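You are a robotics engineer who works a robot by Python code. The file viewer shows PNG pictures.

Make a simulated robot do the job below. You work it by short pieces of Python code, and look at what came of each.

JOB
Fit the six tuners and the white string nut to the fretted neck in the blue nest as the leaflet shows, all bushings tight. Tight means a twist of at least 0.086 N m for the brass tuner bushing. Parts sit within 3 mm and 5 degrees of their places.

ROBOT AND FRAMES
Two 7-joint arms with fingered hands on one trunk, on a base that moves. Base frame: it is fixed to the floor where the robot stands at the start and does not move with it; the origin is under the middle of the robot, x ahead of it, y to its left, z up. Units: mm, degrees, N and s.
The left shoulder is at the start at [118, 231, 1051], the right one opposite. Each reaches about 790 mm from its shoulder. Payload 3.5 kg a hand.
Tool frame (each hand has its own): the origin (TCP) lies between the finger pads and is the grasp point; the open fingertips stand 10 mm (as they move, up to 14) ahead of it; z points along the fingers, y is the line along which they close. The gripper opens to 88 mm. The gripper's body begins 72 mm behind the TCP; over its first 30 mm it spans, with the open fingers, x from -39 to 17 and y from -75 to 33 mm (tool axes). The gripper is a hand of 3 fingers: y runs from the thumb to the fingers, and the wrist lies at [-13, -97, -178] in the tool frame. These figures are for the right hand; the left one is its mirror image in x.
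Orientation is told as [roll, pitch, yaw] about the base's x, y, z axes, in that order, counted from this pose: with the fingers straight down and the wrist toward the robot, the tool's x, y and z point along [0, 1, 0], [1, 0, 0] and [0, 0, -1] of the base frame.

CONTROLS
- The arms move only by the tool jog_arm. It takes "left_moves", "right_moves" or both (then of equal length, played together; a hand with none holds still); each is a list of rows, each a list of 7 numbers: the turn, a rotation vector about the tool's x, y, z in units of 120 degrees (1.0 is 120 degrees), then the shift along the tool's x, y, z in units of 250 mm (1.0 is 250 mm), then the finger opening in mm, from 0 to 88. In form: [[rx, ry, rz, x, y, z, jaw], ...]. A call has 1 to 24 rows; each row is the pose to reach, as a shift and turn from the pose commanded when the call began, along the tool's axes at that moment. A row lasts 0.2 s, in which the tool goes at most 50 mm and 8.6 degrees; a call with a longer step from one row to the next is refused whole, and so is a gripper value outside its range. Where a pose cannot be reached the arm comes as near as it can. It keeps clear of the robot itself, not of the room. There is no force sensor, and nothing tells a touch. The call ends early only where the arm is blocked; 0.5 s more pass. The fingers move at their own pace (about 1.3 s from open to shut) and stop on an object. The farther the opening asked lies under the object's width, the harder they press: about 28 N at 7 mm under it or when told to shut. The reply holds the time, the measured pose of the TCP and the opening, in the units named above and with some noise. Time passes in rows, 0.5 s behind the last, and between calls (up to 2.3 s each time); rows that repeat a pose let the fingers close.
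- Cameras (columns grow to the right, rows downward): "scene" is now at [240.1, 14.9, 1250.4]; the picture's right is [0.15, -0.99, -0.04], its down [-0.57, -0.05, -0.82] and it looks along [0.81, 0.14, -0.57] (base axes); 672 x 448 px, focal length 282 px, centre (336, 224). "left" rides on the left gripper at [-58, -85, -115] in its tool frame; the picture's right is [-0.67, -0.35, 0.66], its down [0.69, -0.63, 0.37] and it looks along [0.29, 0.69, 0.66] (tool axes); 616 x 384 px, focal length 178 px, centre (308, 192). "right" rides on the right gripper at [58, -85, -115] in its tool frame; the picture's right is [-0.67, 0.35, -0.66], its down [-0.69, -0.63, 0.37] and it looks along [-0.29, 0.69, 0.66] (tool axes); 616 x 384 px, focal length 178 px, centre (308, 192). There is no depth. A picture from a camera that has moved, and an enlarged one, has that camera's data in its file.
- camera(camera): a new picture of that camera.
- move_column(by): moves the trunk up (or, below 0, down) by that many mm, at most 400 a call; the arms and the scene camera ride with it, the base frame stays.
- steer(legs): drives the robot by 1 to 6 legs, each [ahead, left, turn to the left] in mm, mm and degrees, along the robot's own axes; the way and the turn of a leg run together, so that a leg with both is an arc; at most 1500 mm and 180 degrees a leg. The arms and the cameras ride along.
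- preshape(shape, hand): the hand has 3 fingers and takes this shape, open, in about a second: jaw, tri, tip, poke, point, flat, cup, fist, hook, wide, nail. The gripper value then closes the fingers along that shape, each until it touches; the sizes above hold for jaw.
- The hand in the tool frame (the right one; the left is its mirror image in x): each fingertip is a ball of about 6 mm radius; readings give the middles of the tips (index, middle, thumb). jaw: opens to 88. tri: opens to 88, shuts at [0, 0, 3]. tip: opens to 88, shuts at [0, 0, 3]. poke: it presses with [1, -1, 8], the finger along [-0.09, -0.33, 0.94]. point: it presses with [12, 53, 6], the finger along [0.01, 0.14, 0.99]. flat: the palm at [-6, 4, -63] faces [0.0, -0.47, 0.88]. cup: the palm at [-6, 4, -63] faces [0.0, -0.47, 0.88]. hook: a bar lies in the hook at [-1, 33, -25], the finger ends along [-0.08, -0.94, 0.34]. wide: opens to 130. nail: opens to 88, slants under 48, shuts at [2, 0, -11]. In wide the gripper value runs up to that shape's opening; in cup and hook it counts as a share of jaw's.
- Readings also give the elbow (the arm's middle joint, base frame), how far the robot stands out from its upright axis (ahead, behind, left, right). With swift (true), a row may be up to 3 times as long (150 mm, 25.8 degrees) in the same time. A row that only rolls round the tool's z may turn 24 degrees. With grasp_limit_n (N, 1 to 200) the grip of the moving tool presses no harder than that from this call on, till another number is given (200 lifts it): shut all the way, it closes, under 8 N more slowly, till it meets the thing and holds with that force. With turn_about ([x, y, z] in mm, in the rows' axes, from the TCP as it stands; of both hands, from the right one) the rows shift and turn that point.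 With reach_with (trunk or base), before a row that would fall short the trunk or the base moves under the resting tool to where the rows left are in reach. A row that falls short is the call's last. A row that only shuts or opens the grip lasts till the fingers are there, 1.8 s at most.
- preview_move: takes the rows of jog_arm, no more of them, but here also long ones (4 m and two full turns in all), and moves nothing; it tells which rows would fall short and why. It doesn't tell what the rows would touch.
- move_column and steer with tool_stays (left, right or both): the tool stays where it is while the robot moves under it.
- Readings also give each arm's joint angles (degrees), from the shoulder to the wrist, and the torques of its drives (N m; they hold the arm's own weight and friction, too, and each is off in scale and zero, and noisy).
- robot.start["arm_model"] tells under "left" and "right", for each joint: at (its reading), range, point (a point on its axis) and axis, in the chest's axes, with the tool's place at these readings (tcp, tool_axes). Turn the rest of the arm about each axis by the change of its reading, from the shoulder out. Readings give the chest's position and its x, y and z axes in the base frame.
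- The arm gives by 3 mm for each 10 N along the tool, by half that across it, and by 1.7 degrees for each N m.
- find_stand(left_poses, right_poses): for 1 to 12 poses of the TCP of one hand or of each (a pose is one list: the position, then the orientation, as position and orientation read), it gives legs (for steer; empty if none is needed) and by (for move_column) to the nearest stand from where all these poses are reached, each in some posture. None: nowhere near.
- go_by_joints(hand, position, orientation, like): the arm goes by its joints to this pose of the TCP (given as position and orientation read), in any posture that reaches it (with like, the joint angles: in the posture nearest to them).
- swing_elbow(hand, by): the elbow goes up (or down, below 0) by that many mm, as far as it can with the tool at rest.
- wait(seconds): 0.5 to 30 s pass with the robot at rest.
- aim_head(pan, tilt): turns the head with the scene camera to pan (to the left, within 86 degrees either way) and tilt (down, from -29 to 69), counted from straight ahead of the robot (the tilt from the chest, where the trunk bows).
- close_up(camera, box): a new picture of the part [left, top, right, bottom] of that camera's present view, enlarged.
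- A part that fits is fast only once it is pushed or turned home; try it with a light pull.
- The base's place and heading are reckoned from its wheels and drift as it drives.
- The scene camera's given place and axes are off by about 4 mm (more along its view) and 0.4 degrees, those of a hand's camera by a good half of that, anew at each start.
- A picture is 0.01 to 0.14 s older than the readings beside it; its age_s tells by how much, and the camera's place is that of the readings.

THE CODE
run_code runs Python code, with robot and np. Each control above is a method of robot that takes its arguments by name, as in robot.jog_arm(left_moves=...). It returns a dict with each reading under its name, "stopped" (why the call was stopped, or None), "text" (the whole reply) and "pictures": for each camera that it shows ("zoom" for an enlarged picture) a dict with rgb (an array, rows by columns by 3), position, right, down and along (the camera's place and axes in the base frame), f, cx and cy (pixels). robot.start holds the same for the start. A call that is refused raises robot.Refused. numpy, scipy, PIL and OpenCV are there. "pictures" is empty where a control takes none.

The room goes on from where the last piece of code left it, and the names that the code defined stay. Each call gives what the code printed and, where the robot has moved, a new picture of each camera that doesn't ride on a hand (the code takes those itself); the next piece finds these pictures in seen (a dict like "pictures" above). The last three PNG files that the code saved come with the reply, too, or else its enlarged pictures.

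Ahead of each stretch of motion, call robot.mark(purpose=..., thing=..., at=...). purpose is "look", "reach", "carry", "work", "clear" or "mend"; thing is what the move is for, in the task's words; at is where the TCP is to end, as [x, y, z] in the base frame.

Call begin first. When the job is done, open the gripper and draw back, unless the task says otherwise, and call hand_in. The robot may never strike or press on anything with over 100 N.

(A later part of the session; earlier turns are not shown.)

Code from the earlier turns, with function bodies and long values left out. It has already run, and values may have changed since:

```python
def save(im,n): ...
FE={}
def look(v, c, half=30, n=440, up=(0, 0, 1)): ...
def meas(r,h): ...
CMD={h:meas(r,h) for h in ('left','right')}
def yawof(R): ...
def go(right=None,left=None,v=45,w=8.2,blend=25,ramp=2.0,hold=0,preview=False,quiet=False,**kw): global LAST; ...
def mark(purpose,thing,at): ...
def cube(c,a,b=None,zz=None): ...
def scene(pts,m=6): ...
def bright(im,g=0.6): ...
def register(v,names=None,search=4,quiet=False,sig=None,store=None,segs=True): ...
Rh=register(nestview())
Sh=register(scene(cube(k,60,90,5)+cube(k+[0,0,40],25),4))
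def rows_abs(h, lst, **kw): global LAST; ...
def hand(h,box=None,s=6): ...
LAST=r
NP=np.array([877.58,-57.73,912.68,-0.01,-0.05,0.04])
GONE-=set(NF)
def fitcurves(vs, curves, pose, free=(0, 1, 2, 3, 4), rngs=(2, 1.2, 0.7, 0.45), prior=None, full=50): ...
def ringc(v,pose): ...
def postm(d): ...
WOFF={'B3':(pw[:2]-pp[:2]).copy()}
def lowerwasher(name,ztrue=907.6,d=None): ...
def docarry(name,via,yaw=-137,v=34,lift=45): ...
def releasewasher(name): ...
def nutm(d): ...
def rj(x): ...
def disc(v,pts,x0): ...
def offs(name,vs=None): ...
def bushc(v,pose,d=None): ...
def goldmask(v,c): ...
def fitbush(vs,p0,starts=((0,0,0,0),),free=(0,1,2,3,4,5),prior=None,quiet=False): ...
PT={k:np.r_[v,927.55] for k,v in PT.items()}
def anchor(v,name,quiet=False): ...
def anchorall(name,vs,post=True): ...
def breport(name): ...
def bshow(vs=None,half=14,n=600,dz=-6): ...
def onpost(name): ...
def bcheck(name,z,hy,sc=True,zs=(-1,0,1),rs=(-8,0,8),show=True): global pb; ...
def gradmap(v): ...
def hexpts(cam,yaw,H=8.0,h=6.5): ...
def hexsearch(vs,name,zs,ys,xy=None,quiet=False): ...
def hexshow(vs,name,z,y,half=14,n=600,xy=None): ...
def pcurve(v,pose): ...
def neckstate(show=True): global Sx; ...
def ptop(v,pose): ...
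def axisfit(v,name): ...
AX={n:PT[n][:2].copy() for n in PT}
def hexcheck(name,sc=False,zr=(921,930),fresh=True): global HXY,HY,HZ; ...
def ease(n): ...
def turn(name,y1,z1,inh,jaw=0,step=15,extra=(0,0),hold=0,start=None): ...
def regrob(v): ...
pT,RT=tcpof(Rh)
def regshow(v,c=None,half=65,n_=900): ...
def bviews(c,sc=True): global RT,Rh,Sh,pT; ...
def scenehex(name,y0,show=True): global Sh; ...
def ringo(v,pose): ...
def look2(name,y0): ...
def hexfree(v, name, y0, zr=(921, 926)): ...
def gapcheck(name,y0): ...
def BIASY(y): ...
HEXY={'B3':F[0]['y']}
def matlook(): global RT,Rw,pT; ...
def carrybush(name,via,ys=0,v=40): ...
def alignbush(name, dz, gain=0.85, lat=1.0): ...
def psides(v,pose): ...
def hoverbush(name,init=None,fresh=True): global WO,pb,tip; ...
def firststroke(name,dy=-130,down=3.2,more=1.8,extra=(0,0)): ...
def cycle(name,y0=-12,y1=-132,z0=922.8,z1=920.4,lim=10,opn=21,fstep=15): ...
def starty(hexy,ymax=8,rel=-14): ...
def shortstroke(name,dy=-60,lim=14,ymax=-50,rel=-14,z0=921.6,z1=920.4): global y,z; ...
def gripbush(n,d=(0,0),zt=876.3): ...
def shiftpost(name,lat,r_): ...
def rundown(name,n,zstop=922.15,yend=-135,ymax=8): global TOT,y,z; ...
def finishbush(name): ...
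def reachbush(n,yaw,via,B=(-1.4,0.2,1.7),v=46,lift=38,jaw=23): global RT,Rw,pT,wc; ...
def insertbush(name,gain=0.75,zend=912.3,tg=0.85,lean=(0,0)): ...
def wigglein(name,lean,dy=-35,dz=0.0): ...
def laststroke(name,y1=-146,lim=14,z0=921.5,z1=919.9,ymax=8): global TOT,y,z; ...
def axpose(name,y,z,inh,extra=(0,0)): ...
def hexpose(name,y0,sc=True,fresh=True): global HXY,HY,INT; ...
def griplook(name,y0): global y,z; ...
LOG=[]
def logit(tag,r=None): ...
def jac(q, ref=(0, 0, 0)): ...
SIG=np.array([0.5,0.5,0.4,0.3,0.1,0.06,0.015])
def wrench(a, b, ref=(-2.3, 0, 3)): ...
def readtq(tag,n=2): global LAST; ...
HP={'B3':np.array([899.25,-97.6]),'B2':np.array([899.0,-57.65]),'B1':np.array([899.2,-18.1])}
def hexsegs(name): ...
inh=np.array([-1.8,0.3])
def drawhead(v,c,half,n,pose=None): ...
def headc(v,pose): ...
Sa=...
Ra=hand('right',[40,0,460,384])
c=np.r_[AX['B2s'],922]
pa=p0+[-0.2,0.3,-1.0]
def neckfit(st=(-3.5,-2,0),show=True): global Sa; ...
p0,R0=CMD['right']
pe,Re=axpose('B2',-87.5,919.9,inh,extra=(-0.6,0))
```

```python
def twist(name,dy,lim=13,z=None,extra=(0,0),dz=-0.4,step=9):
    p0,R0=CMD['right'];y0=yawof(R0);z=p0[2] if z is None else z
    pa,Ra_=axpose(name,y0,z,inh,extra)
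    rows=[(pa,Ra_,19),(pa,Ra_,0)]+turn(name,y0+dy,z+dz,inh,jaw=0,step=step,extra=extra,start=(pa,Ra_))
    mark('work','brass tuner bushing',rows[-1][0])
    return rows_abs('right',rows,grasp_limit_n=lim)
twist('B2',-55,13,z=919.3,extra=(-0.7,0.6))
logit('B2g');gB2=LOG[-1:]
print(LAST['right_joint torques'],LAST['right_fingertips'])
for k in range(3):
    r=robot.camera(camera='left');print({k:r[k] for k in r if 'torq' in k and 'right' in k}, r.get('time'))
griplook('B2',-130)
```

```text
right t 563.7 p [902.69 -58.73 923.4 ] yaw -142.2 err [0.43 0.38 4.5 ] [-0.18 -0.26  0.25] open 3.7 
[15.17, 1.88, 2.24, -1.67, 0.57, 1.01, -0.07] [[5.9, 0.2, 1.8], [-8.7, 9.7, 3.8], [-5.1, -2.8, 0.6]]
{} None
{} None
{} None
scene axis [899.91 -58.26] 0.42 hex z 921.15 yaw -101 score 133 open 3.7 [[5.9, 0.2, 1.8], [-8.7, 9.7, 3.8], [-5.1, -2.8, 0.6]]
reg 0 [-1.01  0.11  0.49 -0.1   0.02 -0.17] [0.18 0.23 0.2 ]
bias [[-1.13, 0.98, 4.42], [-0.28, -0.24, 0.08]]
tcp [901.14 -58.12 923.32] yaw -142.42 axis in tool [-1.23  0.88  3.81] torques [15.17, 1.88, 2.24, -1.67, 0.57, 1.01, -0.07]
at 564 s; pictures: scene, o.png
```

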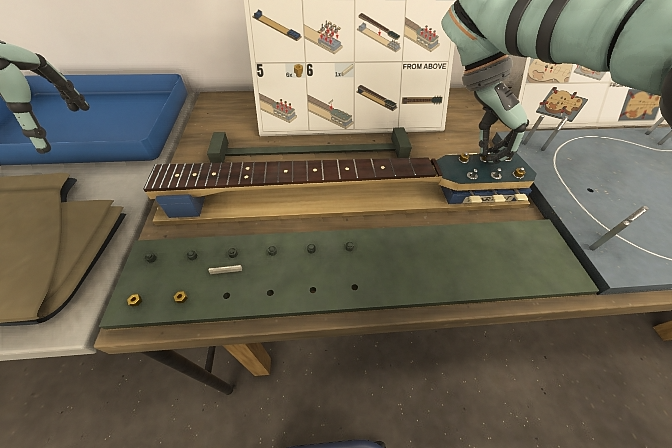

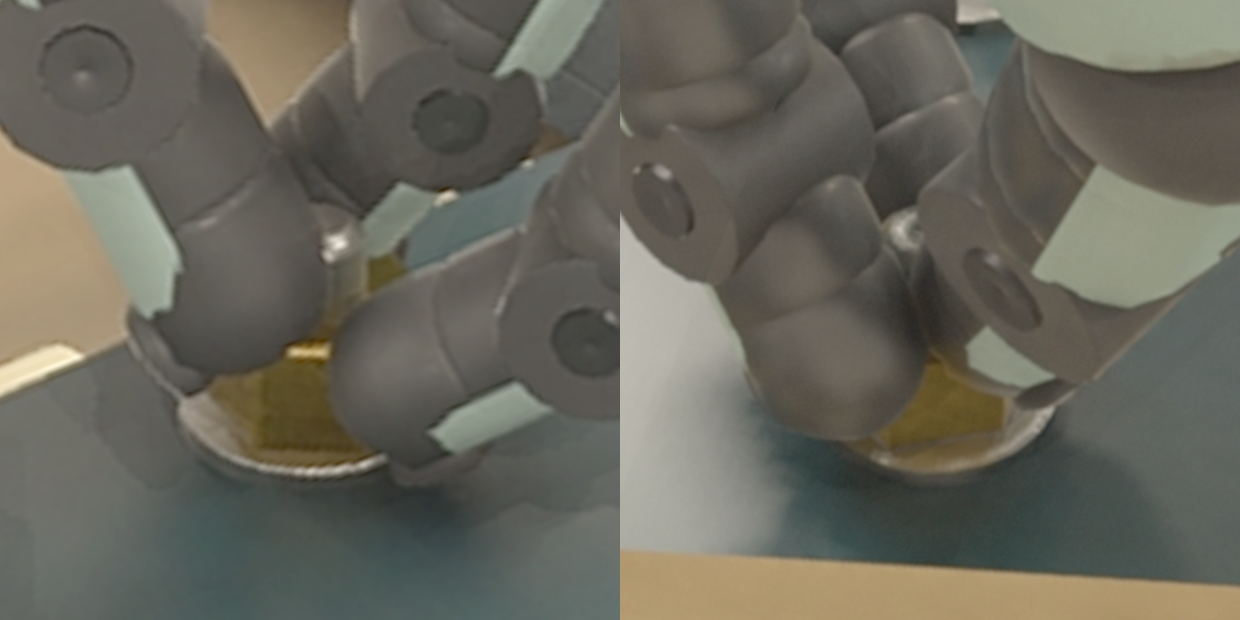

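```python
for i,e in enumerate(LOG): print(i,e['tag'],'yaw %.0f'%yawof(e['R']),e['p'].round(1),e['op'],e['tips'],e['t'].tolist())
print(SIG)
print(LAST['text'])
```

```text
0 F3 climbed yaw -95 [860.7 -97.6 921.2] 8.0 [[6.1, 3.6, 0.8], [-8.6, 10.1, 3.1], [2.1, -4.3, 0.7]] [11.89, 0.77, 3.24, -1.64, 0.31, 0.55, -0.11]
1 F3 open yaw -95 [860.7 -97.6 921.2] 20.6 [[6.4, 16.0, 3.0], [-7.1, 17.1, 3.8], [0.5, -18.2, 2.8]] [15.45, 0.23, 5.57, -2.92, -0.36, 0.01, 0.01]
2 F3 free yaw -95 [859.4 -97.3 920.7] 20.5 [[6.4, 16.0, 3.0], [-7.1, 17.1, 3.8], [0.4, -17.4, 2.6]] [14.84, 0.78, 5.94, -2.58, -0.38, 0.09, 0.03]
3 F3 free yaw -95 [859.4 -97.3 920.7] 20.5 [[6.4, 16.0, 3.0], [-7.1, 17.1, 3.8], [0.4, -17.4, 2.6]] [15.19, 0.36, 5.57, -2.48, -0.33, 0.05, -0.03]
4 F3 grip yaw -95 [859.4 -97.3 920.7] 5.4 [[7.3, 4.5, 2.9], [-6.7, 9.2, 3.6], [1.0, -8.3, 1.8]] [15.23, 0.36, 6.45, -1.84, -0.23, 0.1, -0.01]
5 F3 twist yaw -115 [859.5 -98.6 920.3] 4.2 [[6.4, 0.9, 1.2], [-8.0, 9.0, 3.9], [-1.3, -4.8, 0.7]] [14.37, 1.12, 4.0, -0.95, 0.58, 1.01, -0.13]
6 F3 twist yaw -115 [859.5 -98.6 920.3] 3.9 [[6.4, 0.9, 1.2], [-8.0, 9.0, 3.9], [-1.1, -4.8, 0.2]] [14.24, 0.54, 4.14, -1.01, 0.63, 0.82, -0.13]
7 F3 twist yaw -130 [859.3 -99.2 919.9] 4.4 [[6.4, 0.3, 1.5], [-8.0, 9.0, 3.9], [-1.1, -4.8, 0.2]] [12.58, 0.72, 3.66, -1.18, 0.92, 1.01, -0.11]
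8 F3 twist yaw -130 [859.3 -99.2 919.9] 4.4 [[6.4, 0.3, 1.5], [-8.0, 9.0, 3.9], [-1.1, -4.8, 0.2]] [13.0, 0.85, 3.65, -1.28, 0.83, 0.92, -0.15]
9 F3 free yaw -130 [859.3 -99.2 919.9] 21.3 [[8.4, 16.1, 3.7], [-7.0, 16.7, 2.8], [0.9, -17.6, 3.0]] [16.51, 0.85, 4.34, -3.39, -0.2, 0.07, -0.02]
10 F3 free yaw -130 [859.3 -99.2 919.9] 21.3 [[8.4, 16.1, 3.7], [-7.0, 16.7, 2.8], [-0.1, -16.9, 3.5]] [17.02, 1.19, 4.8, -3.06, -0.25, 0.07, 0.02]
11 F3 free yaw -111 [858.6 -98.1 920.4] 21.4 [[8.4, 16.1, 3.7], [-7.0, 16.7, 2.8], [-0.1, -16.9, 3.5]] [15.84, 0.57, 5.32, -2.99, -0.21, 0.1, -0.03]
12 F3 grip yaw -111 [858.6 -98.1 920.4] 2.6 [[6.3, 3.8, 3.5], [-7.0, 7.7, 4.0], [0.4, -7.6, 1.7]] [15.43, 0.97, 5.0, -1.93, -0.1, 0.09, 0.0]
13 F3 twist yaw -133 [858.6 -98.7 918.9] 0.6 [[6.6, 0.8, 2.4], [-5.9, 9.0, 5.5], [-1.5, -4.5, 1.1]] [11.21, 0.62, 2.31, -0.3, 1.32, 1.34, -0.15]
14 F3 twist yaw -133 [858.6 -98.7 918.9] 0.6 [[6.6, 0.8, 2.4], [-5.9, 9.0, 5.5], [-1.5, -4.5, 1.1]] [11.45, 1.33, 2.83, -0.03, 1.25, 1.39, -0.26]
15 F3 free2 yaw -109 [859.4 -98.4 919.3] 20.7 [[6.9, 15.9, 3.3], [-6.6, 17.3, 3.1], [0.2, -17.9, 3.2]] [16.09, 0.5, 5.15, -2.71, -0.18, 0.15, -0.03]
16 F3 free2 yaw -109 [859.4 -98.4 919.3] 20.7 [[6.9, 15.9, 3.3], [-6.6, 17.3, 3.1], [0.2, -17.9, 3.2]] [15.25, 1.0, 5.53, -2.77, -0.25, 0.06, -0.04]
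17 F3 twist yaw -145 [858.7 -99.5 918.4] 0.2 [[4.5, -4.3, 0.2], [-7.9, 10.5, 5.7], [-1.4, 1.3, 0.0]] [10.6, 0.57, 3.06, 0.95, 1.94, 2.37, -0.33]
18 F3 twist yaw -145 [858.7 -99.5 918.4] 0.2 [[5.5, -3.9, -0.3], [-8.7, 11.1, 5.2], [-3.5, 3.8, -0.8]] [10.41, -0.65, 2.76, 2.19, 1.75, 2.11, -0.15]
19 F3 twist yaw -145 [858.7 -99.5 918.4] 0.2 [[5.1, -4.3, 0.2], [-7.9, 8.5, 5.3], [0.4, 6.4, -1.6]] [11.65, -1.05, 4.02, 1.3, 1.88, 1.52, -0.28]
20 F3 free3 yaw -145 [857.9 -98.3 927.4] 21.9 [[6.8, 17.4, 2.9], [-7.4, 16.8, 3.3], [-0.5, -18.4, 2.3]] [16.72, 0.84, 4.76, -3.23, -0.2, 0.11, 0.0]
21 B2g yaw -142 [902.3 -59.1 918.9] 3.7 [[5.9, 0.2, 1.8], [-8.7, 9.7, 3.8], [-5.1, -2.8, 0.6]] [15.17, 1.88, 2.24, -1.67, 0.57, 1.01, -0.07]
[0.5   0.5   0.4   0.3   0.1   0.06  0.015]
time: 563.7
left_position: [968.7, 392.3, 1010.1]
left_orientation: [-0.2, -0.1, -10.7]
left_opening: 79.7
left_shape: jaw
left_fingertips: [[-4.9, 46.0, 3.0], [9.4, 46.3, 3.7], [0.2, -46.1, 1.8]]
left_joint angles: [82.6, 84.6, -38.7, 104.3, 108.0, -98.7, 70.9]
left_joint torques: [9.76, 6.1, 5.17, -1.0, -0.12, 0.23, 0.06]
left_elbow: [693.2, 621.2, 1087.8]
right_position: [875.5, -227.6, 923.4]
right_orientation: [0.3, 0.1, -153.1]
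right_opening: 3.7
right_shape: tri
right_fingertips: [[5.9, 0.2, 1.8], [-8.7, 9.7, 3.8], [-5.1, -2.8, 0.6]]
right_joint angles: [122.3, 46.6, -119.5, 51.7, -121.1, 147.0, -78.7]
right_joint torques: [15.17, 1.88, 2.24, -1.67, 0.57, 1.01, -0.07]
right_elbow: [664.0, -193.3, 1146.2]
right joints allow a turn about the tool's z of: [30.0, -160.0]
trunk travel left (down, up): [-125.0, 330.0]
robot x, y, heading: [338.6, 184.2, -10.9]
stands out: [739.0, 261.0, 562.0, 386.0]
chest position: [395.3, 178.4, 1041.1]
chest axes: [[0.9429, -0.1778, -0.2818], [0.1851, 0.9827, -0.0008], [0.2771, -0.0514, 0.9595]]
head pan, tilt: [-5.0, 35.9]
at 564 s; pictures: none, as the robot has not moved
```

```python
np.set_printoptions(suppress=True,linewidth=160)
for a,b in (([4],[2,3]),([5,6],[11,15,16]),([7,8],[9,10]),([12],[11,15,16]),([13,14],[9,10]),([17],[20]),([21],[20])):
    w,r=wrench([LOG[i] for i in a],[LOG[i] for i in b]);print(a,b,w.round(3),r.round(2))
print(jac(LOG[21]['q'],(-2.3,0,3)).round(3))
print(jac(LOG[4]['q'],(-2.3,0,3)).round(3))
```

```text
[4] [2, 3] [-0.32  -1.463 -0.438 -0.001  0.002  0.009] [-0.12  0.25  0.22  0.45 -0.06  0.    0.  ]
[5, 6] [11, 15, 16] [-4.664  1.631  2.874 -0.002  0.004  0.062] [ 0.48 -0.   -0.26  0.65 -0.04 -0.01  0.  ]
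[7, 8] [9, 10] [-5.238  2.473  6.941 -0.     0.001  0.072] [-0.33  0.09  0.44  0.11 -0.05  0.01  0.  ]
[12] [11, 15, 16] [ 0.074 -0.401  1.836 -0.001  0.004  0.051] [ 0.44  0.43 -0.09  0.71 -0.03 -0.01  0.  ]
[13, 14] [9, 10] [-7.483  5.291  9.913 -0.     0.002  0.058] [-0.02  0.09  0.2   0.26 -0.03  0.    0.  ]
[17] [20] [-11.778  11.4     8.738   0.      0.001  -0.   ] [-0.35  0.28  0.6   0.18 -0.05  0.01  0.  ]
[21] [20] [-4.292  7.266  2.434  0.003 -0.003  0.025] [ 0.98  0.53 -1.39  0.1   0.24 -0.06  0.  ]
[[-0.032 -0.208 -0.472  0.81   0.515 -0.281]
 [ 0.301  0.277 -0.098  0.368 -0.072  0.927]
 [-0.186 -0.233 -0.093  0.796 -0.492 -0.354]
 [-0.205  0.036  0.136 -0.557 -0.364 -0.746]
 [-0.189 -0.053  0.039  0.307 -0.925  0.223]
 [-0.156  0.04  -0.013 -0.17  -0.377  0.91 ]
 [ 0.031  0.008 -0.006 -0.     0.602  0.799]]
[[ 0.137 -0.131 -0.433  0.169  0.957 -0.237]
 [-0.044  0.339 -0.033  0.434  0.143  0.89 ]
 [ 0.109 -0.285 -0.212  0.688  0.584 -0.43 ]
 [-0.2   -0.158  0.118 -0.12  -0.493 -0.862]
 [-0.155 -0.115  0.071  0.654 -0.692  0.305]
 [-0.159  0.023 -0.003 -0.074 -0.388  0.919]
 [ 0.031  0.008 -0.006 -0.     0.602  0.799]]
at 564 s; pictures: none, as the robot has not moved
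```

```python
AX['B2']=np.array([899.25,-57.7]);inh=np.array([-2.6,0.4])
def regrip(name,y0,z,extra=(0,0),up=3.2):
    p0,R0=CMD['right'];pu=p0+[0,0,up]
    rows=[(pu,R0,21)]+turn(name,y0,z+1.5,inh,jaw=21,step=20,extra=extra,start=(pu,R0))+[(*axpose(name,y0,z,inh,extra),21)]
    mark('reach','brass tuner bushing',rows[-1][0]);return rows_abs('right',rows)
regrip('B2',-101,918.8,extra=(0,0.5))
logit('B2 free');F=hexpose('B2',-101.5);print(LAST['right_joint torques'])
```

```text
right t 565.3 p [902.96 -57.46 921.8 ] yaw -101.0 err [-0.84  0.55  3.  ] [0.12 0.08 0.05] open 22.1 
reg 0 [-1.19 -1.08 -0.36 -0.08 -0.11 -0.09] [0.12 0.18 0.22]
bias [[-1.73, -0.66, 1.89], [0.03, -0.03, -0.04]]
scene axis [899.1  -57.87] yaw -105.5 score 817
right axis [899.11 -57.9 ] yaw -101.5 score 750
tcp [902.06 -58.66 920.69] hand yaw -101.0 axis (z 919.5) in tool [-3.04 -0.19  1.19] open 22.1 [[7.2, 16.9, 3.0], [-8.0, 17.0, 2.6], [-0.2, -17.2, 2.6]]
[17.73, 1.15, 5.15, -2.57, -0.19, 0.2, 0.01]
at 565 s; pictures: scene, o.png
```

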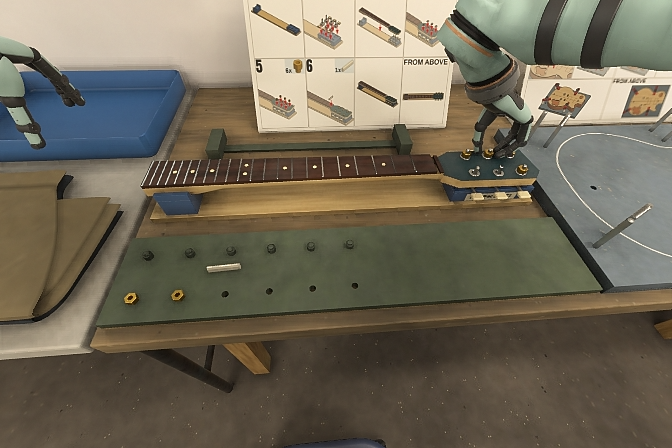

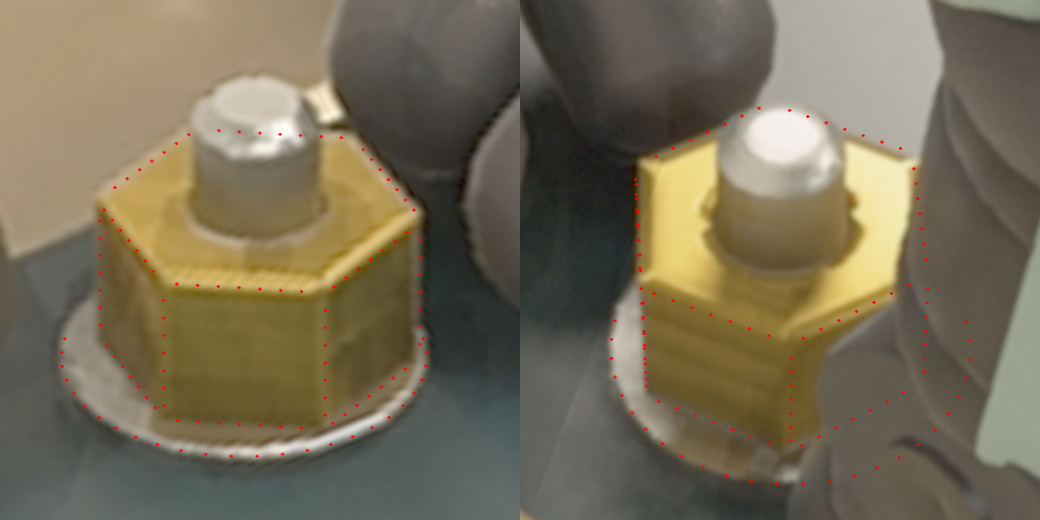

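```python
def twist2(name,dy,lim,n=2,dz=-0.3,d0=(0,0,0)):
    p0,R0=CMD['right'];y0=yawof(R0);p0=p0+d0;e=p0-axpose(name,y0,p0[2],inh)[0]
    rows=[(p0,R0,0)]
    for k in range(1,n+1):
        p,R=axpose(name,y0+dy*k/n,p0[2]+dz*k/n,inh);rows.append((p+e,R,0))
    mark('work','brass tuner bushing',rows[-1][0])
    r=rows_abs('right',rows,grasp_limit_n=lim);logit(name+' twist');print(LAST['right_joint torques'],LAST['right_fingertips']);return r
twist2('B2',-25,13,d0=(0,0.3,-0.3))
print(wrench(LOG[-1:],LOG[-2:-1]))
griplook('B2',-115)
```

```text
right t 567.0 p [904.07 -55.82 924.8 ] yaw -126.0 err [0.44 2.99 6.6 ] [0.14 0.02 0.05] open 1.6 
[9.24, 2.22, 0.35, -0.78, 0.19, 0.38, 0.03] [[8.5, 4.9, 3.4], [-8.7, 10.5, 6.0], [-5.0, -2.5, -0.5]]
(array([-0.10382146,  7.45351562, 15.71418968,  0.00112064, -0.00139039,  0.07587857]), array([ 0.49512068, -0.06947804, -0.80408251, -0.17019618,  0.10191279, -0.01956293, -0.00005349]))
scene axis [900.48 -58.07] 0.8 hex z 921.40 yaw -106 score 174 open 1.6 [[8.5, 4.9, 3.4], [-8.7, 10.5, 6.0], [-5.0, -2.5, -0.5]]
reg 0 [-0.64 -0.52 -0.56 -0.04 -0.07 -0.05] [0.18 0.22 0.22]
bias [[0.1, 2.88, 6.08], [0.1, -0.05, -0.0]]
tcp [903.73 -55.93 924.28] yaw -126.00 axis in tool [-2.58  4.08  4.77] torques [9.24, 2.22, 0.35, -0.78, 0.19, 0.38, 0.03]
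at 567 s; pictures: scene, o.png
```

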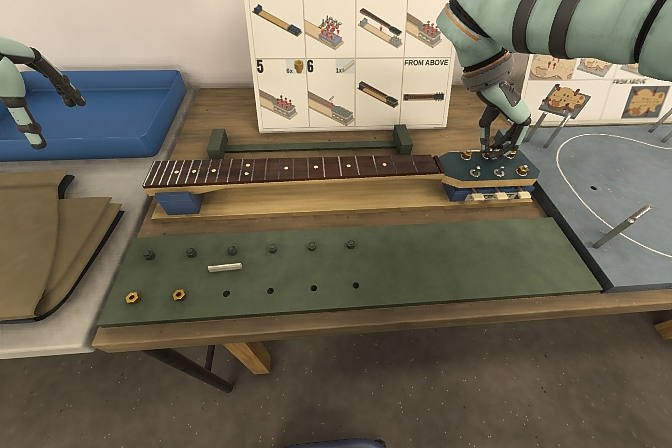

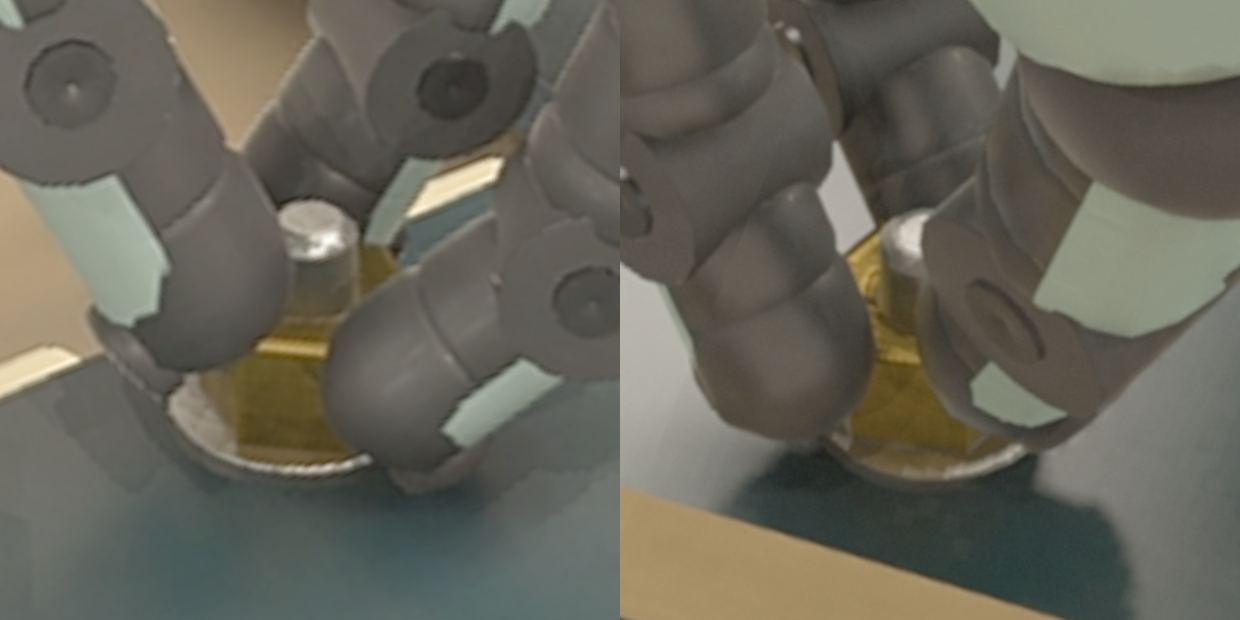

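```python
AX['B2']=np.array([899.15,-57.8]);inh=np.array([-2.0,0.4])
regrip('B2',-98.5,918.8,extra=(0,0.9),up=5.5)
logit('B2 free');F=hexpose('B2',-105);print(LAST['right_joint torques'])
```

```text
right t 568.2 p [901.54 -57.52 921.6 ] yaw -98.7 err [-1.54 -0.02  2.8 ] [-0.23 -0.17 -0.25] open 20.1 
reg 0 [-1.28 -0.63  0.67 -0.03 -0.08 -0.08] [0.13 0.2  0.22]
bias [[-1.9, 0.05, 2.56], [-0.26, -0.24, -0.33]]
scene axis [899.64 -57.72] yaw -108.5 score 752
right axis [899.54 -58.08] yaw -106.5 score 808
tcp [901.19 -57.45 921.36] hand yaw -98.8 axis (z 919.5) in tool [-1.54  0.87  1.86] open 20.1 [[7.4, 16.3, 4.0], [-6.9, 16.4, 3.0], [0.7, -18.2, 2.4]]
[16.24, 1.26, 4.94, -2.92, -0.27, 0.01, -0.04]
at 568 s; pictures: scene, o.png
```

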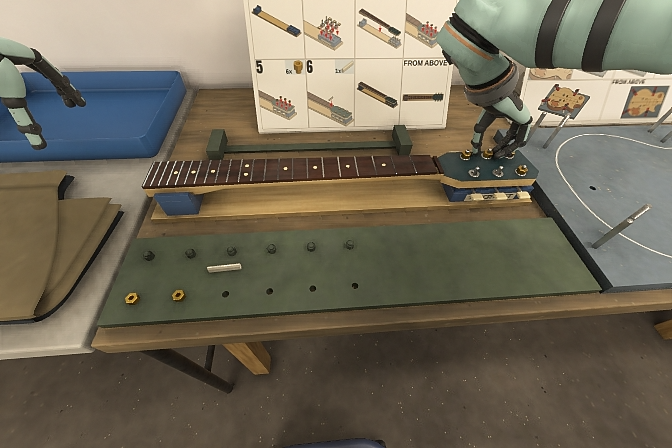

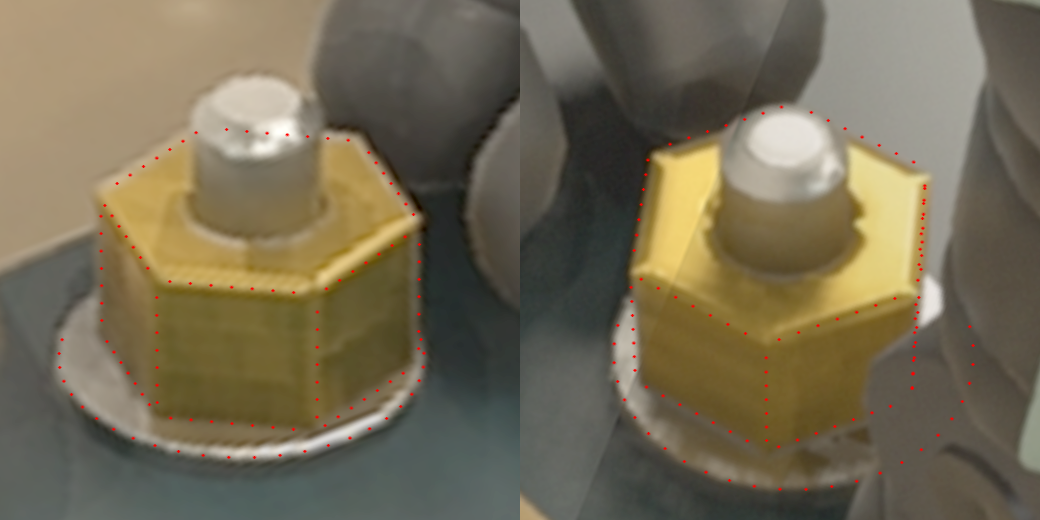

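```python
twist2('B2',-14,14,n=3,d0=(0.2,-0.3,-0.4),dz=-0.2)
print(wrench(LOG[-1:],[e for e in LOG if e['tag']=='B2 free']))
griplook('B2',-110)
```

```text
right t 570.0 p [907.44 -56.39 925.5 ] yaw -112.3 err [4.11 1.9  7.3 ] [-0.04 -0.63  0.15] open 0.0 
[5.65, 2.28, -0.22, 3.32, 2.58, 3.81, -0.52] [[5.1, -5.6, -0.5], [-5.9, 13.0, 5.4], [-3.5, 0.6, -0.2]]
(array([-20.52420758,  13.65658869,  14.58168312,  -0.00598542,   0.00611372,   0.14068054]), array([-0.23001812, -0.53989994,  0.54086781,  0.95384671, -0.22661583,  0.03300619,  0.0026336 ]))
moved during pictures [ 1.21 -0.99 -0.3 ]
moved during pictures [-1.4  -1.19  0.2 ]
scene axis [899.84 -57.97] 0.82 hex z 921.70 yaw -93 score 424 open 0.0 [[5.1, -5.6, -0.5], [-5.9, 13.0, 5.4], [-3.5, 0.6, -0.2]]
camera place differs from reading [-2. -6. -4.]
reg 0 [-2.72  0.43  1.19 -0.01  0.03 -0.14] [0.11 0.19 0.21]
bias [[-0.77, -3.45, 4.55], [-0.06, -0.61, 0.01]]
tcp [902.56 -61.74 922.75] yaw -112.49 axis in tool [-4.69 -2.33  3.21] torques [5.65, 2.28, -0.22, 3.32, 2.58, 3.81, -0.52]
at 571 s; pictures: scene, o.png
```

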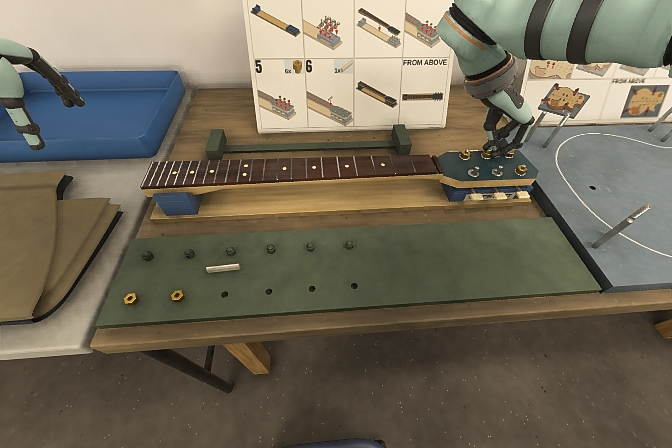

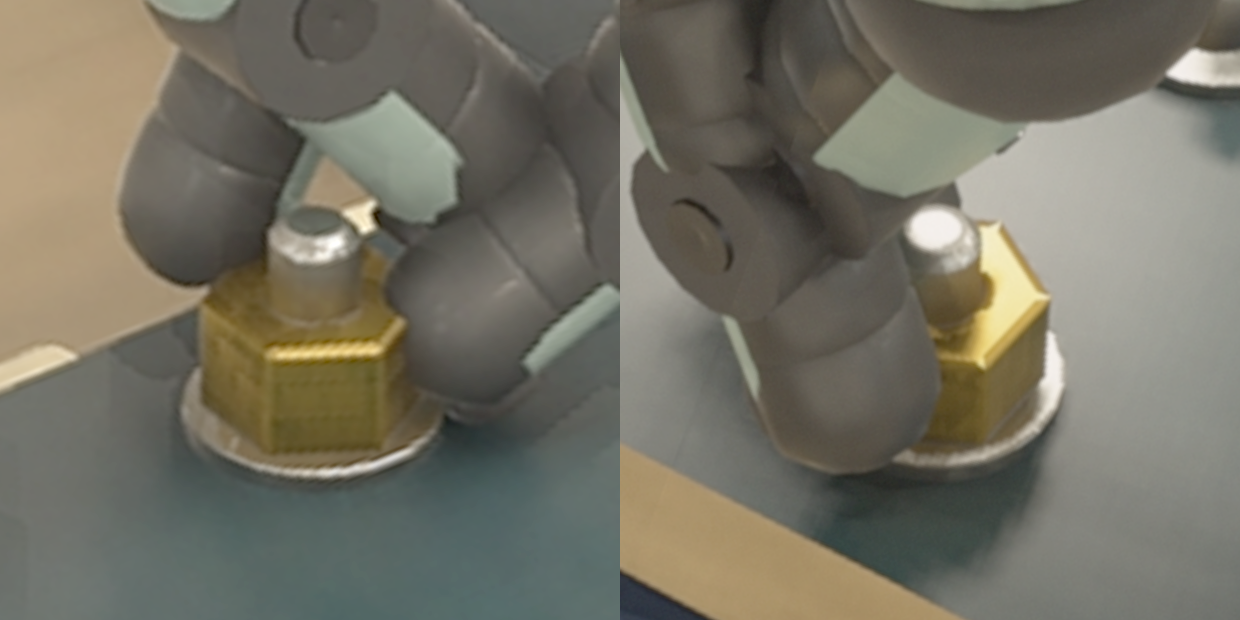

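```python
p0,R0=CMD['right']
mark('mend','brass tuner bushing',p0+[0,0,12])
rows_abs('right',[(p0+[0,0,5],R0,12),(p0+[0,0,11],R0,22),(p0+[0,0,12],R0,22)])
print(LAST['right_fingertips'])
q=neckfit(st=(0,-2))
z,y,im=scenehex('B2',-105);save(im,'o2.png')
```

```text
right t 571.8 p [901.24 -58.6  930.7 ] yaw -112.4 err [-2.08 -0.3   0.5 ] [0.04 0.09 0.05] open 23.7 
[[7.2, 17.3, 2.7], [-7.1, 16.1, 2.9], [-0.5, -19.0, 2.9]]
reg scene 2 0 / 0 dv [ 0.06  0.04  0.05  0.   -0.01  0.  ] med 0.001 0.000 sd [0.34 0.3  0.38]
[ 0.36  0.   -0.19 -0.02 -0.41  0.12] [0.69]
[ 0.36  0.   -0.2  -0.03 -0.41  0.11] [0.69]
scene axis [899.66 -57.83] 0.96 hex z 922.00 yaw -93 score 747 open 23.7 [[7.2, 17.3, 2.7], [-7.1, 16.1, 2.9], [-0.5, -19.0, 2.9]]
at 572 s; pictures: scene, o.png, o2.png
```

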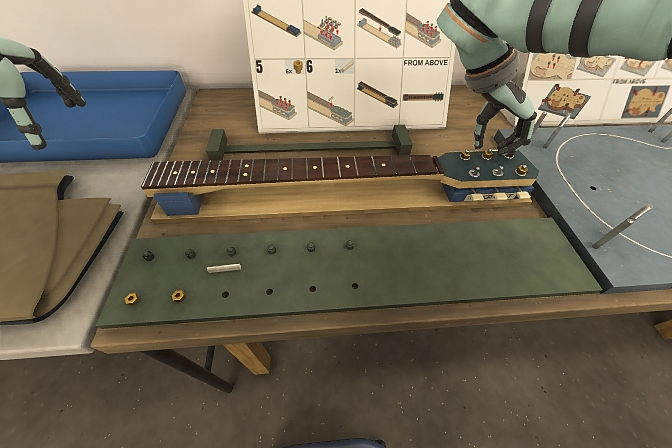

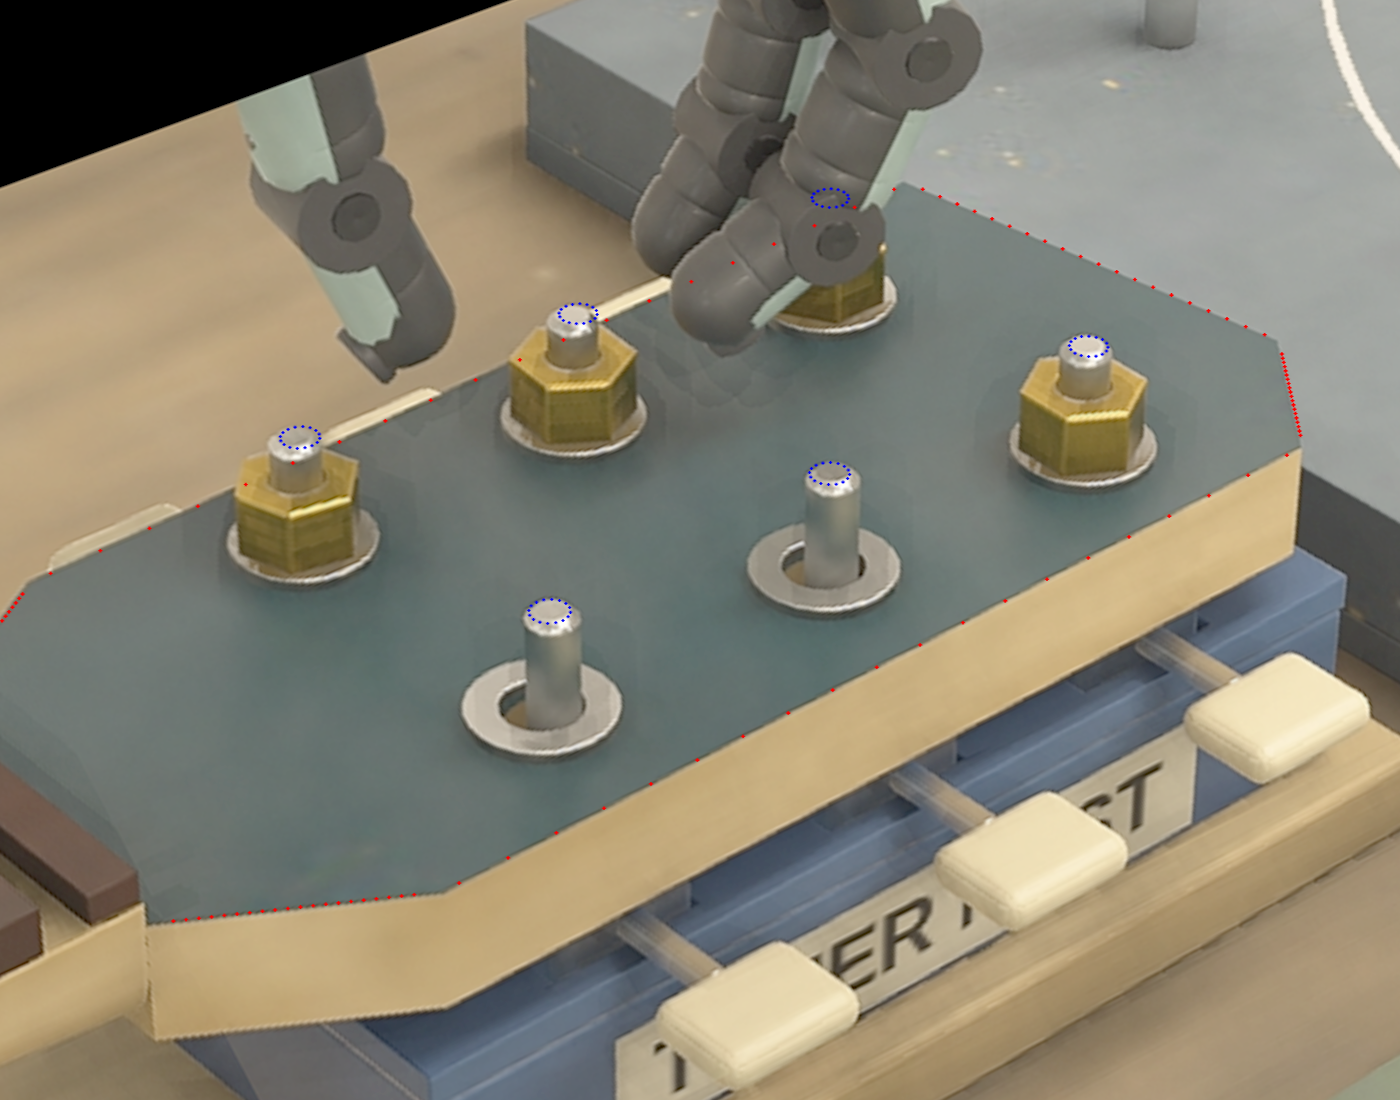

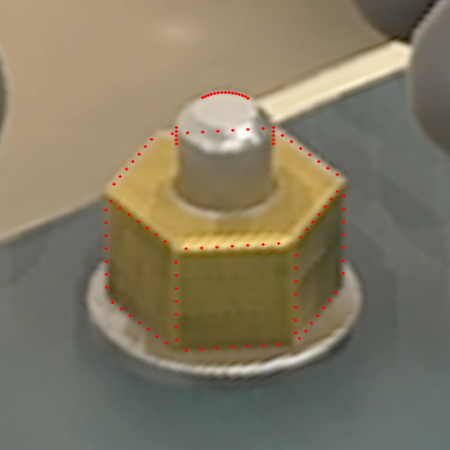

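```python
import linecache
ks=[k for k in linecache.cache if not k.endswith('.py')]
print(len(ks),ks[:3],ks[-3:],cycle.__code__.co_filename,jac.__code__.co_filename,logit.__code__.co_filename)
```

```text
256 ['code0', 'code1', 'code2'] ['code253', 'code254', 'code255'] code207 code228 code228
at 572 s; pictures: none, as the robot has not moved
```

```python
HEXY['B2']=-93.;HP['B2']=np.array([899.5,-57.8]);hexsegs('B2')
HEXY['F3']=-154.;HP['F3']=np.array([855.6,-97.4]);hexsegs('F3')
bviews(np.r_[PT['F2'][:2],920],True)
ims=[]
for n in ('F2','F1'):
    ims.append(np.hstack([bright(look(v,np.r_[PT[n][:2],918.],15,500)['rgb'],0.6) for v in (Rh,Sh)]))
save(np.vstack(ims),'o.png')
save(regshow(Rh),'o2.png')
```

```text
reg 0 [-0.75 -0.75  0.07 -0.04 -0.05 -0.12] [0.14 0.24 0.23]
bias [[-1.6, -0.41, 0.89], [-0.01, 0.04, -0.07]]
at 572 s; pictures: o.png, o2.png
```

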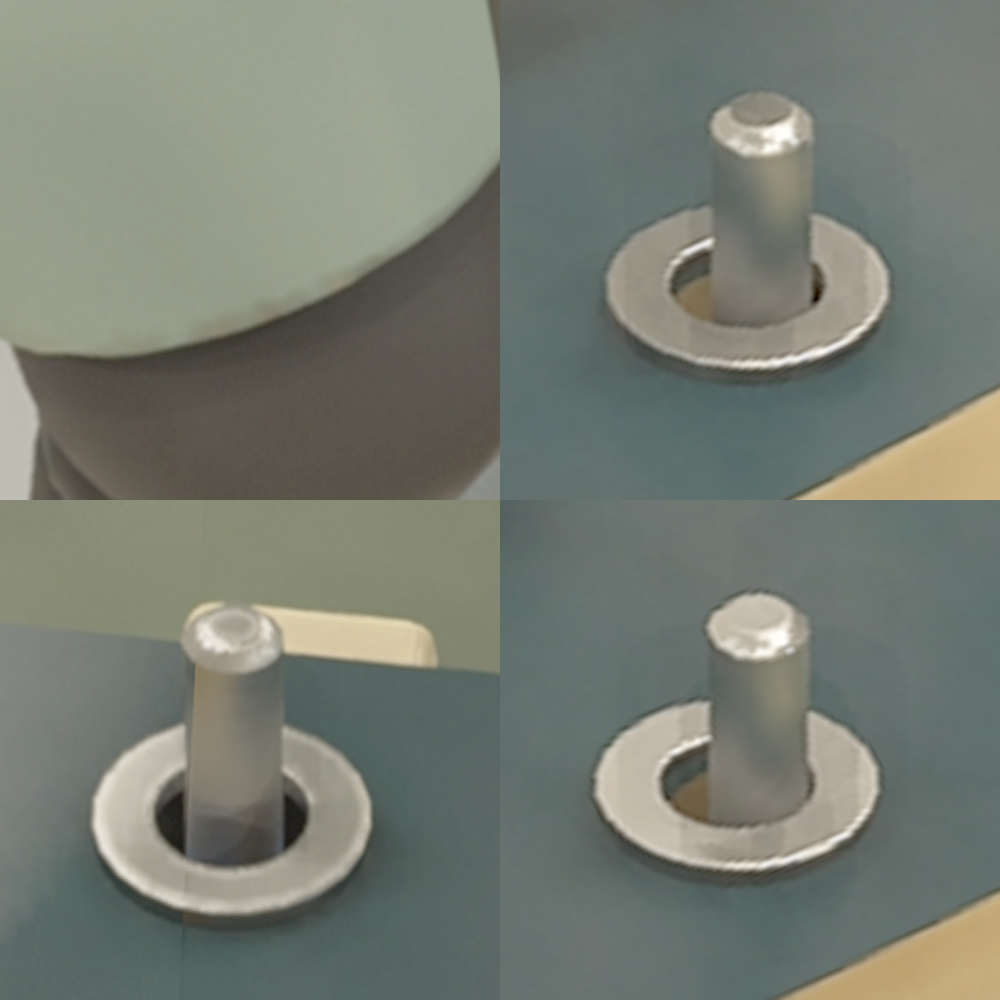

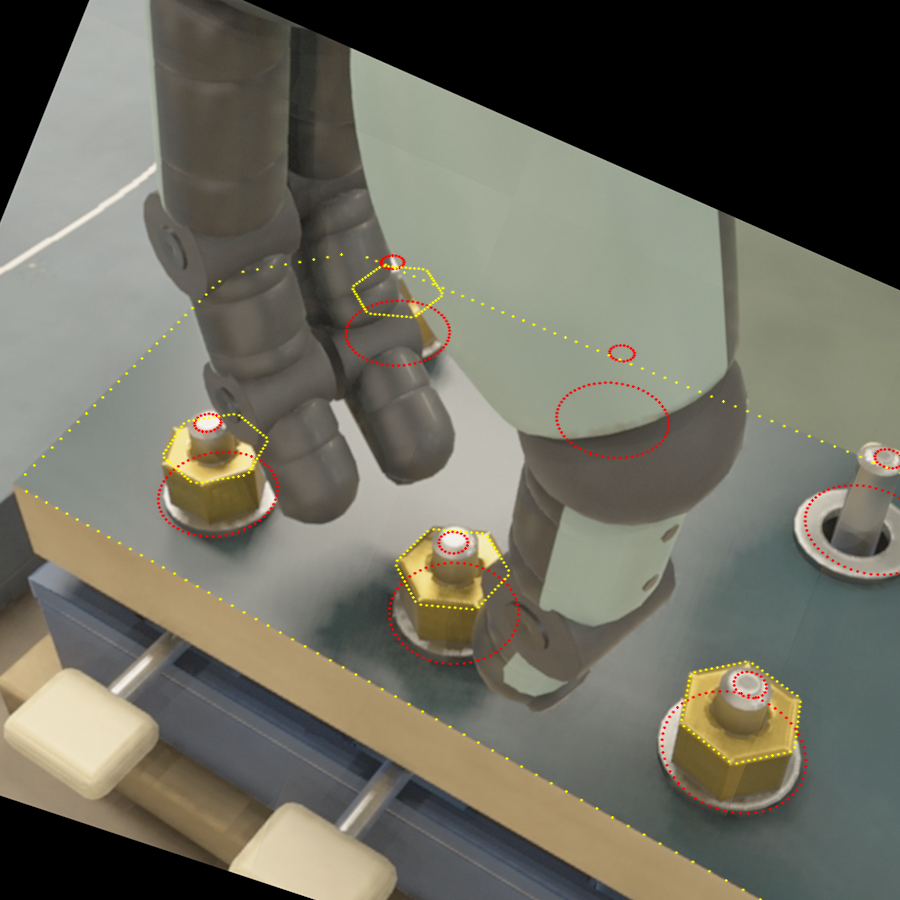

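```python
def woff(v,n,show=None):
    best=None
    for d in ((0,0),(1,0),(-1,0),(0,1),(0,-1),(1.5,1),(1,-1)):
        w,sw=fitcurves([v],ringc,np.r_[PT[n][:2]+d,914.35,0,0,0],free=(0,1),rngs=(1.0,0.7,0.45))
        if best is None or sw[0]>best[1]: best=(w,sw[0])
    bp=None
    for d in ((0,0),(0.8,0),(-0.8,0),(0,0.8),(0,-0.8)):
        q,sc=fitcurves([v],pcurve,np.r_[PT[n][:2]+d,927.55,0,0,0],free=(0,1),rngs=(0.9,0.6,0.45),full=30)
        if bp is None or sc[0]>bp[1]: bp=(q,sc[0])
    w,q=best[0],bp[0];d=(v['position']-w[:3])[:2];d/=np.linalg.norm(d);r_=np.array([-d[1],d[0]]);o=w[:2]-q[:2]
    print(v['cam'],n,'post',q[:2].round(2),bp[1],'washer',w[:2].round(2),best[1],'off',o.round(2),'lat %.2f along'%(o@r_),r_.round(2))
    return q[:2],w[:2],r_
for n in ('F2','F1'): woff(Sh,n);woff(Sa,n)
woff(Rh,'F1');print(pcurve.L)
save(bright(look(Sh,np.r_[PT['F2'][:2],918.],15,500)['rgb'],0.6),'o.png')
```

```text
scene F2 post [855.69 -58.6 ] 0.83 washer [856.81 -58.45] 0.86 off [1.12 0.15] lat -0.87 along [-0.68 -0.74]
scene F2 post [855.6  -58.07] 0.83 washer [856.71 -57.95] 0.87 off [1.11 0.12] lat -0.84 along [-0.68 -0.74]
scene F1 post [855.7  -18.56] 0.86 washer [857.11 -18.05] 0.85 off [1.41 0.51] lat -1.28 along [-0.62 -0.78]
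scene F1 post [855.52 -18.06] 0.88 washer [856.96 -17.59] 0.85 off [1.45 0.47] lat -1.27 along [-0.62 -0.78]
right F1 post [855.53 -18.58] 0.65 washer [857.21 -18.51] 0.87 off [1.68 0.07] lat -0.19 along [-0.15  0.99]
9
at 572 s; pictures: o.png
```

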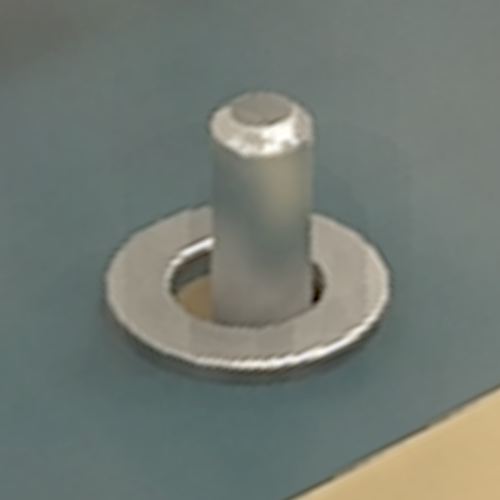

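```python
PT['F2'][:2]=[855.6,-58.1];WOFF['F2']=np.array([1.2,0.05]);PT['F1'][:2]=[855.55,-18.2];WOFF['F1']=np.array([1.65,0.15])
for n in ('F2','F1'): AX[n]=PT[n][:2].copy();FE['x'+n]=('wash',np.r_[PT[n][:2]+WOFF[n],914.35])
p0,R0=CMD['right']
def nudgepose(n): return np.r_[PT[n][:2]+[-5.3,0],919.7]-np.array([-1.2,0.6,0])
pe=nudgepose('F2')
mark('mend','washer',pe)
go(right=[(p0+[-2,0,13],-108,24),(pe+[22,0,26],-55,26),(pe+[0,0,22],-6,26),(pe,0,26)],v=30,blend=10,ramp=0.6)
bviews(np.r_[PT['F2'][:2],920],True);print(pT.round(2),LAST['right_fingertips'])
def showW(n,h=22): save(np.hstack([bright(look(v,np.r_[PT[n][:2],918.],h,700)['rgb'],0.6) for v in (Rh,Sh)]),'o.png')
woff(Sh,'F2');woff(Rh,'F2');showW('F2')
```

```text
right t 576.1 p [851.23 -59.02 921.4 ] yaw -0.3 err [-0.27 -0.32  1.7 ] [-0.1   0.1  -0.25] open 25.2 
reg 0 [ 0.93  0.11 -0.05  0.   -0.02 -0.04] [0.1  0.2  0.21]
bias [[1.06, -0.51, 2.1], [-0.1, 0.08, -0.29]]
[852.56 -59.21 921.8 ] [[7.2, 17.3, 2.7], [-7.6, 17.9, 2.9], [-0.6, -20.0, 2.9]]
scene F2 post [855.69 -58.17] 1.0 washer [856.82 -58.07] 0.85 off [1.13 0.11] lat -0.84 along [-0.67 -0.74]
right F2 post [855.64 -58.08] 0.95 washer [856.78 -58.11] 0.9 off [ 1.14 -0.03] lat -0.58 along [-0.53 -0.85]
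at 576 s; pictures: scene, o.png
```

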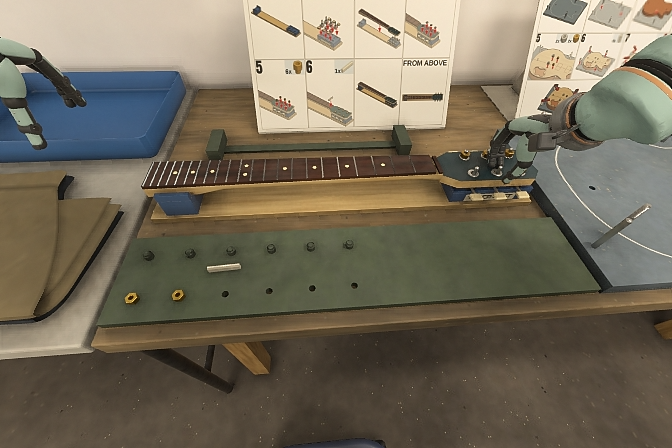

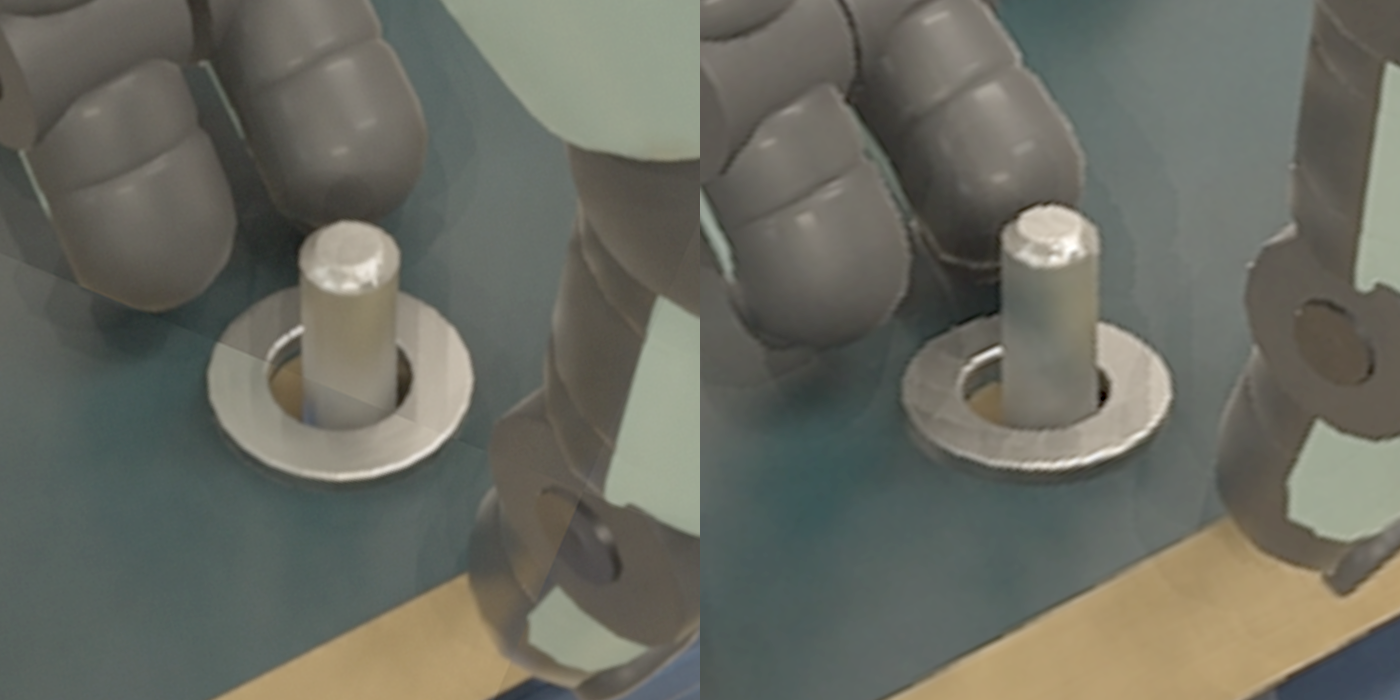

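```python
p0,R0=CMD['right'];p1=p0+[0,1.5,-0.2]
mark('mend','washer',p1)
rows_abs('right',[(p1,R0,26),(p1,R0,22),(p1,R0,18.5)],grasp_limit_n=5)
bviews(np.r_[PT['F2'][:2],920],True);print(pT.round(2),LAST['right_fingertips'])
woff(Sh,'F2');woff(Rh,'F2');showW('F2')
```

```text
right t 577.4 p [850.52 -56.41 922.1 ] yaw -0.3 err [-0.98  0.79  2.6 ] [-0.1   0.1  -0.25] open 20.4 
reg 0 [ 0.72 -0.61  0.09 -0.02  0.05 -0.08] [0.1  0.2  0.27]
bias [[-0.22, -0.01, 2.72], [-0.12, 0.15, -0.33]]
[851.28 -57.21 922.22] [[6.9, 15.5, 2.4], [-7.3, 14.6, 3.3], [0.0, -14.1, 1.9]]
scene F2 post [855.69 -58.45] 0.99 washer [855.28 -58.27] 0.69 off [-0.41  0.18] lat 0.14 along [-0.68 -0.74]
right F2 post [855.65 -58.26] 0.91 washer [855.32 -58.25] 0.73 off [-0.33  0.01] lat 0.17 along [-0.54 -0.84]
at 577 s; pictures: scene, o.png
```

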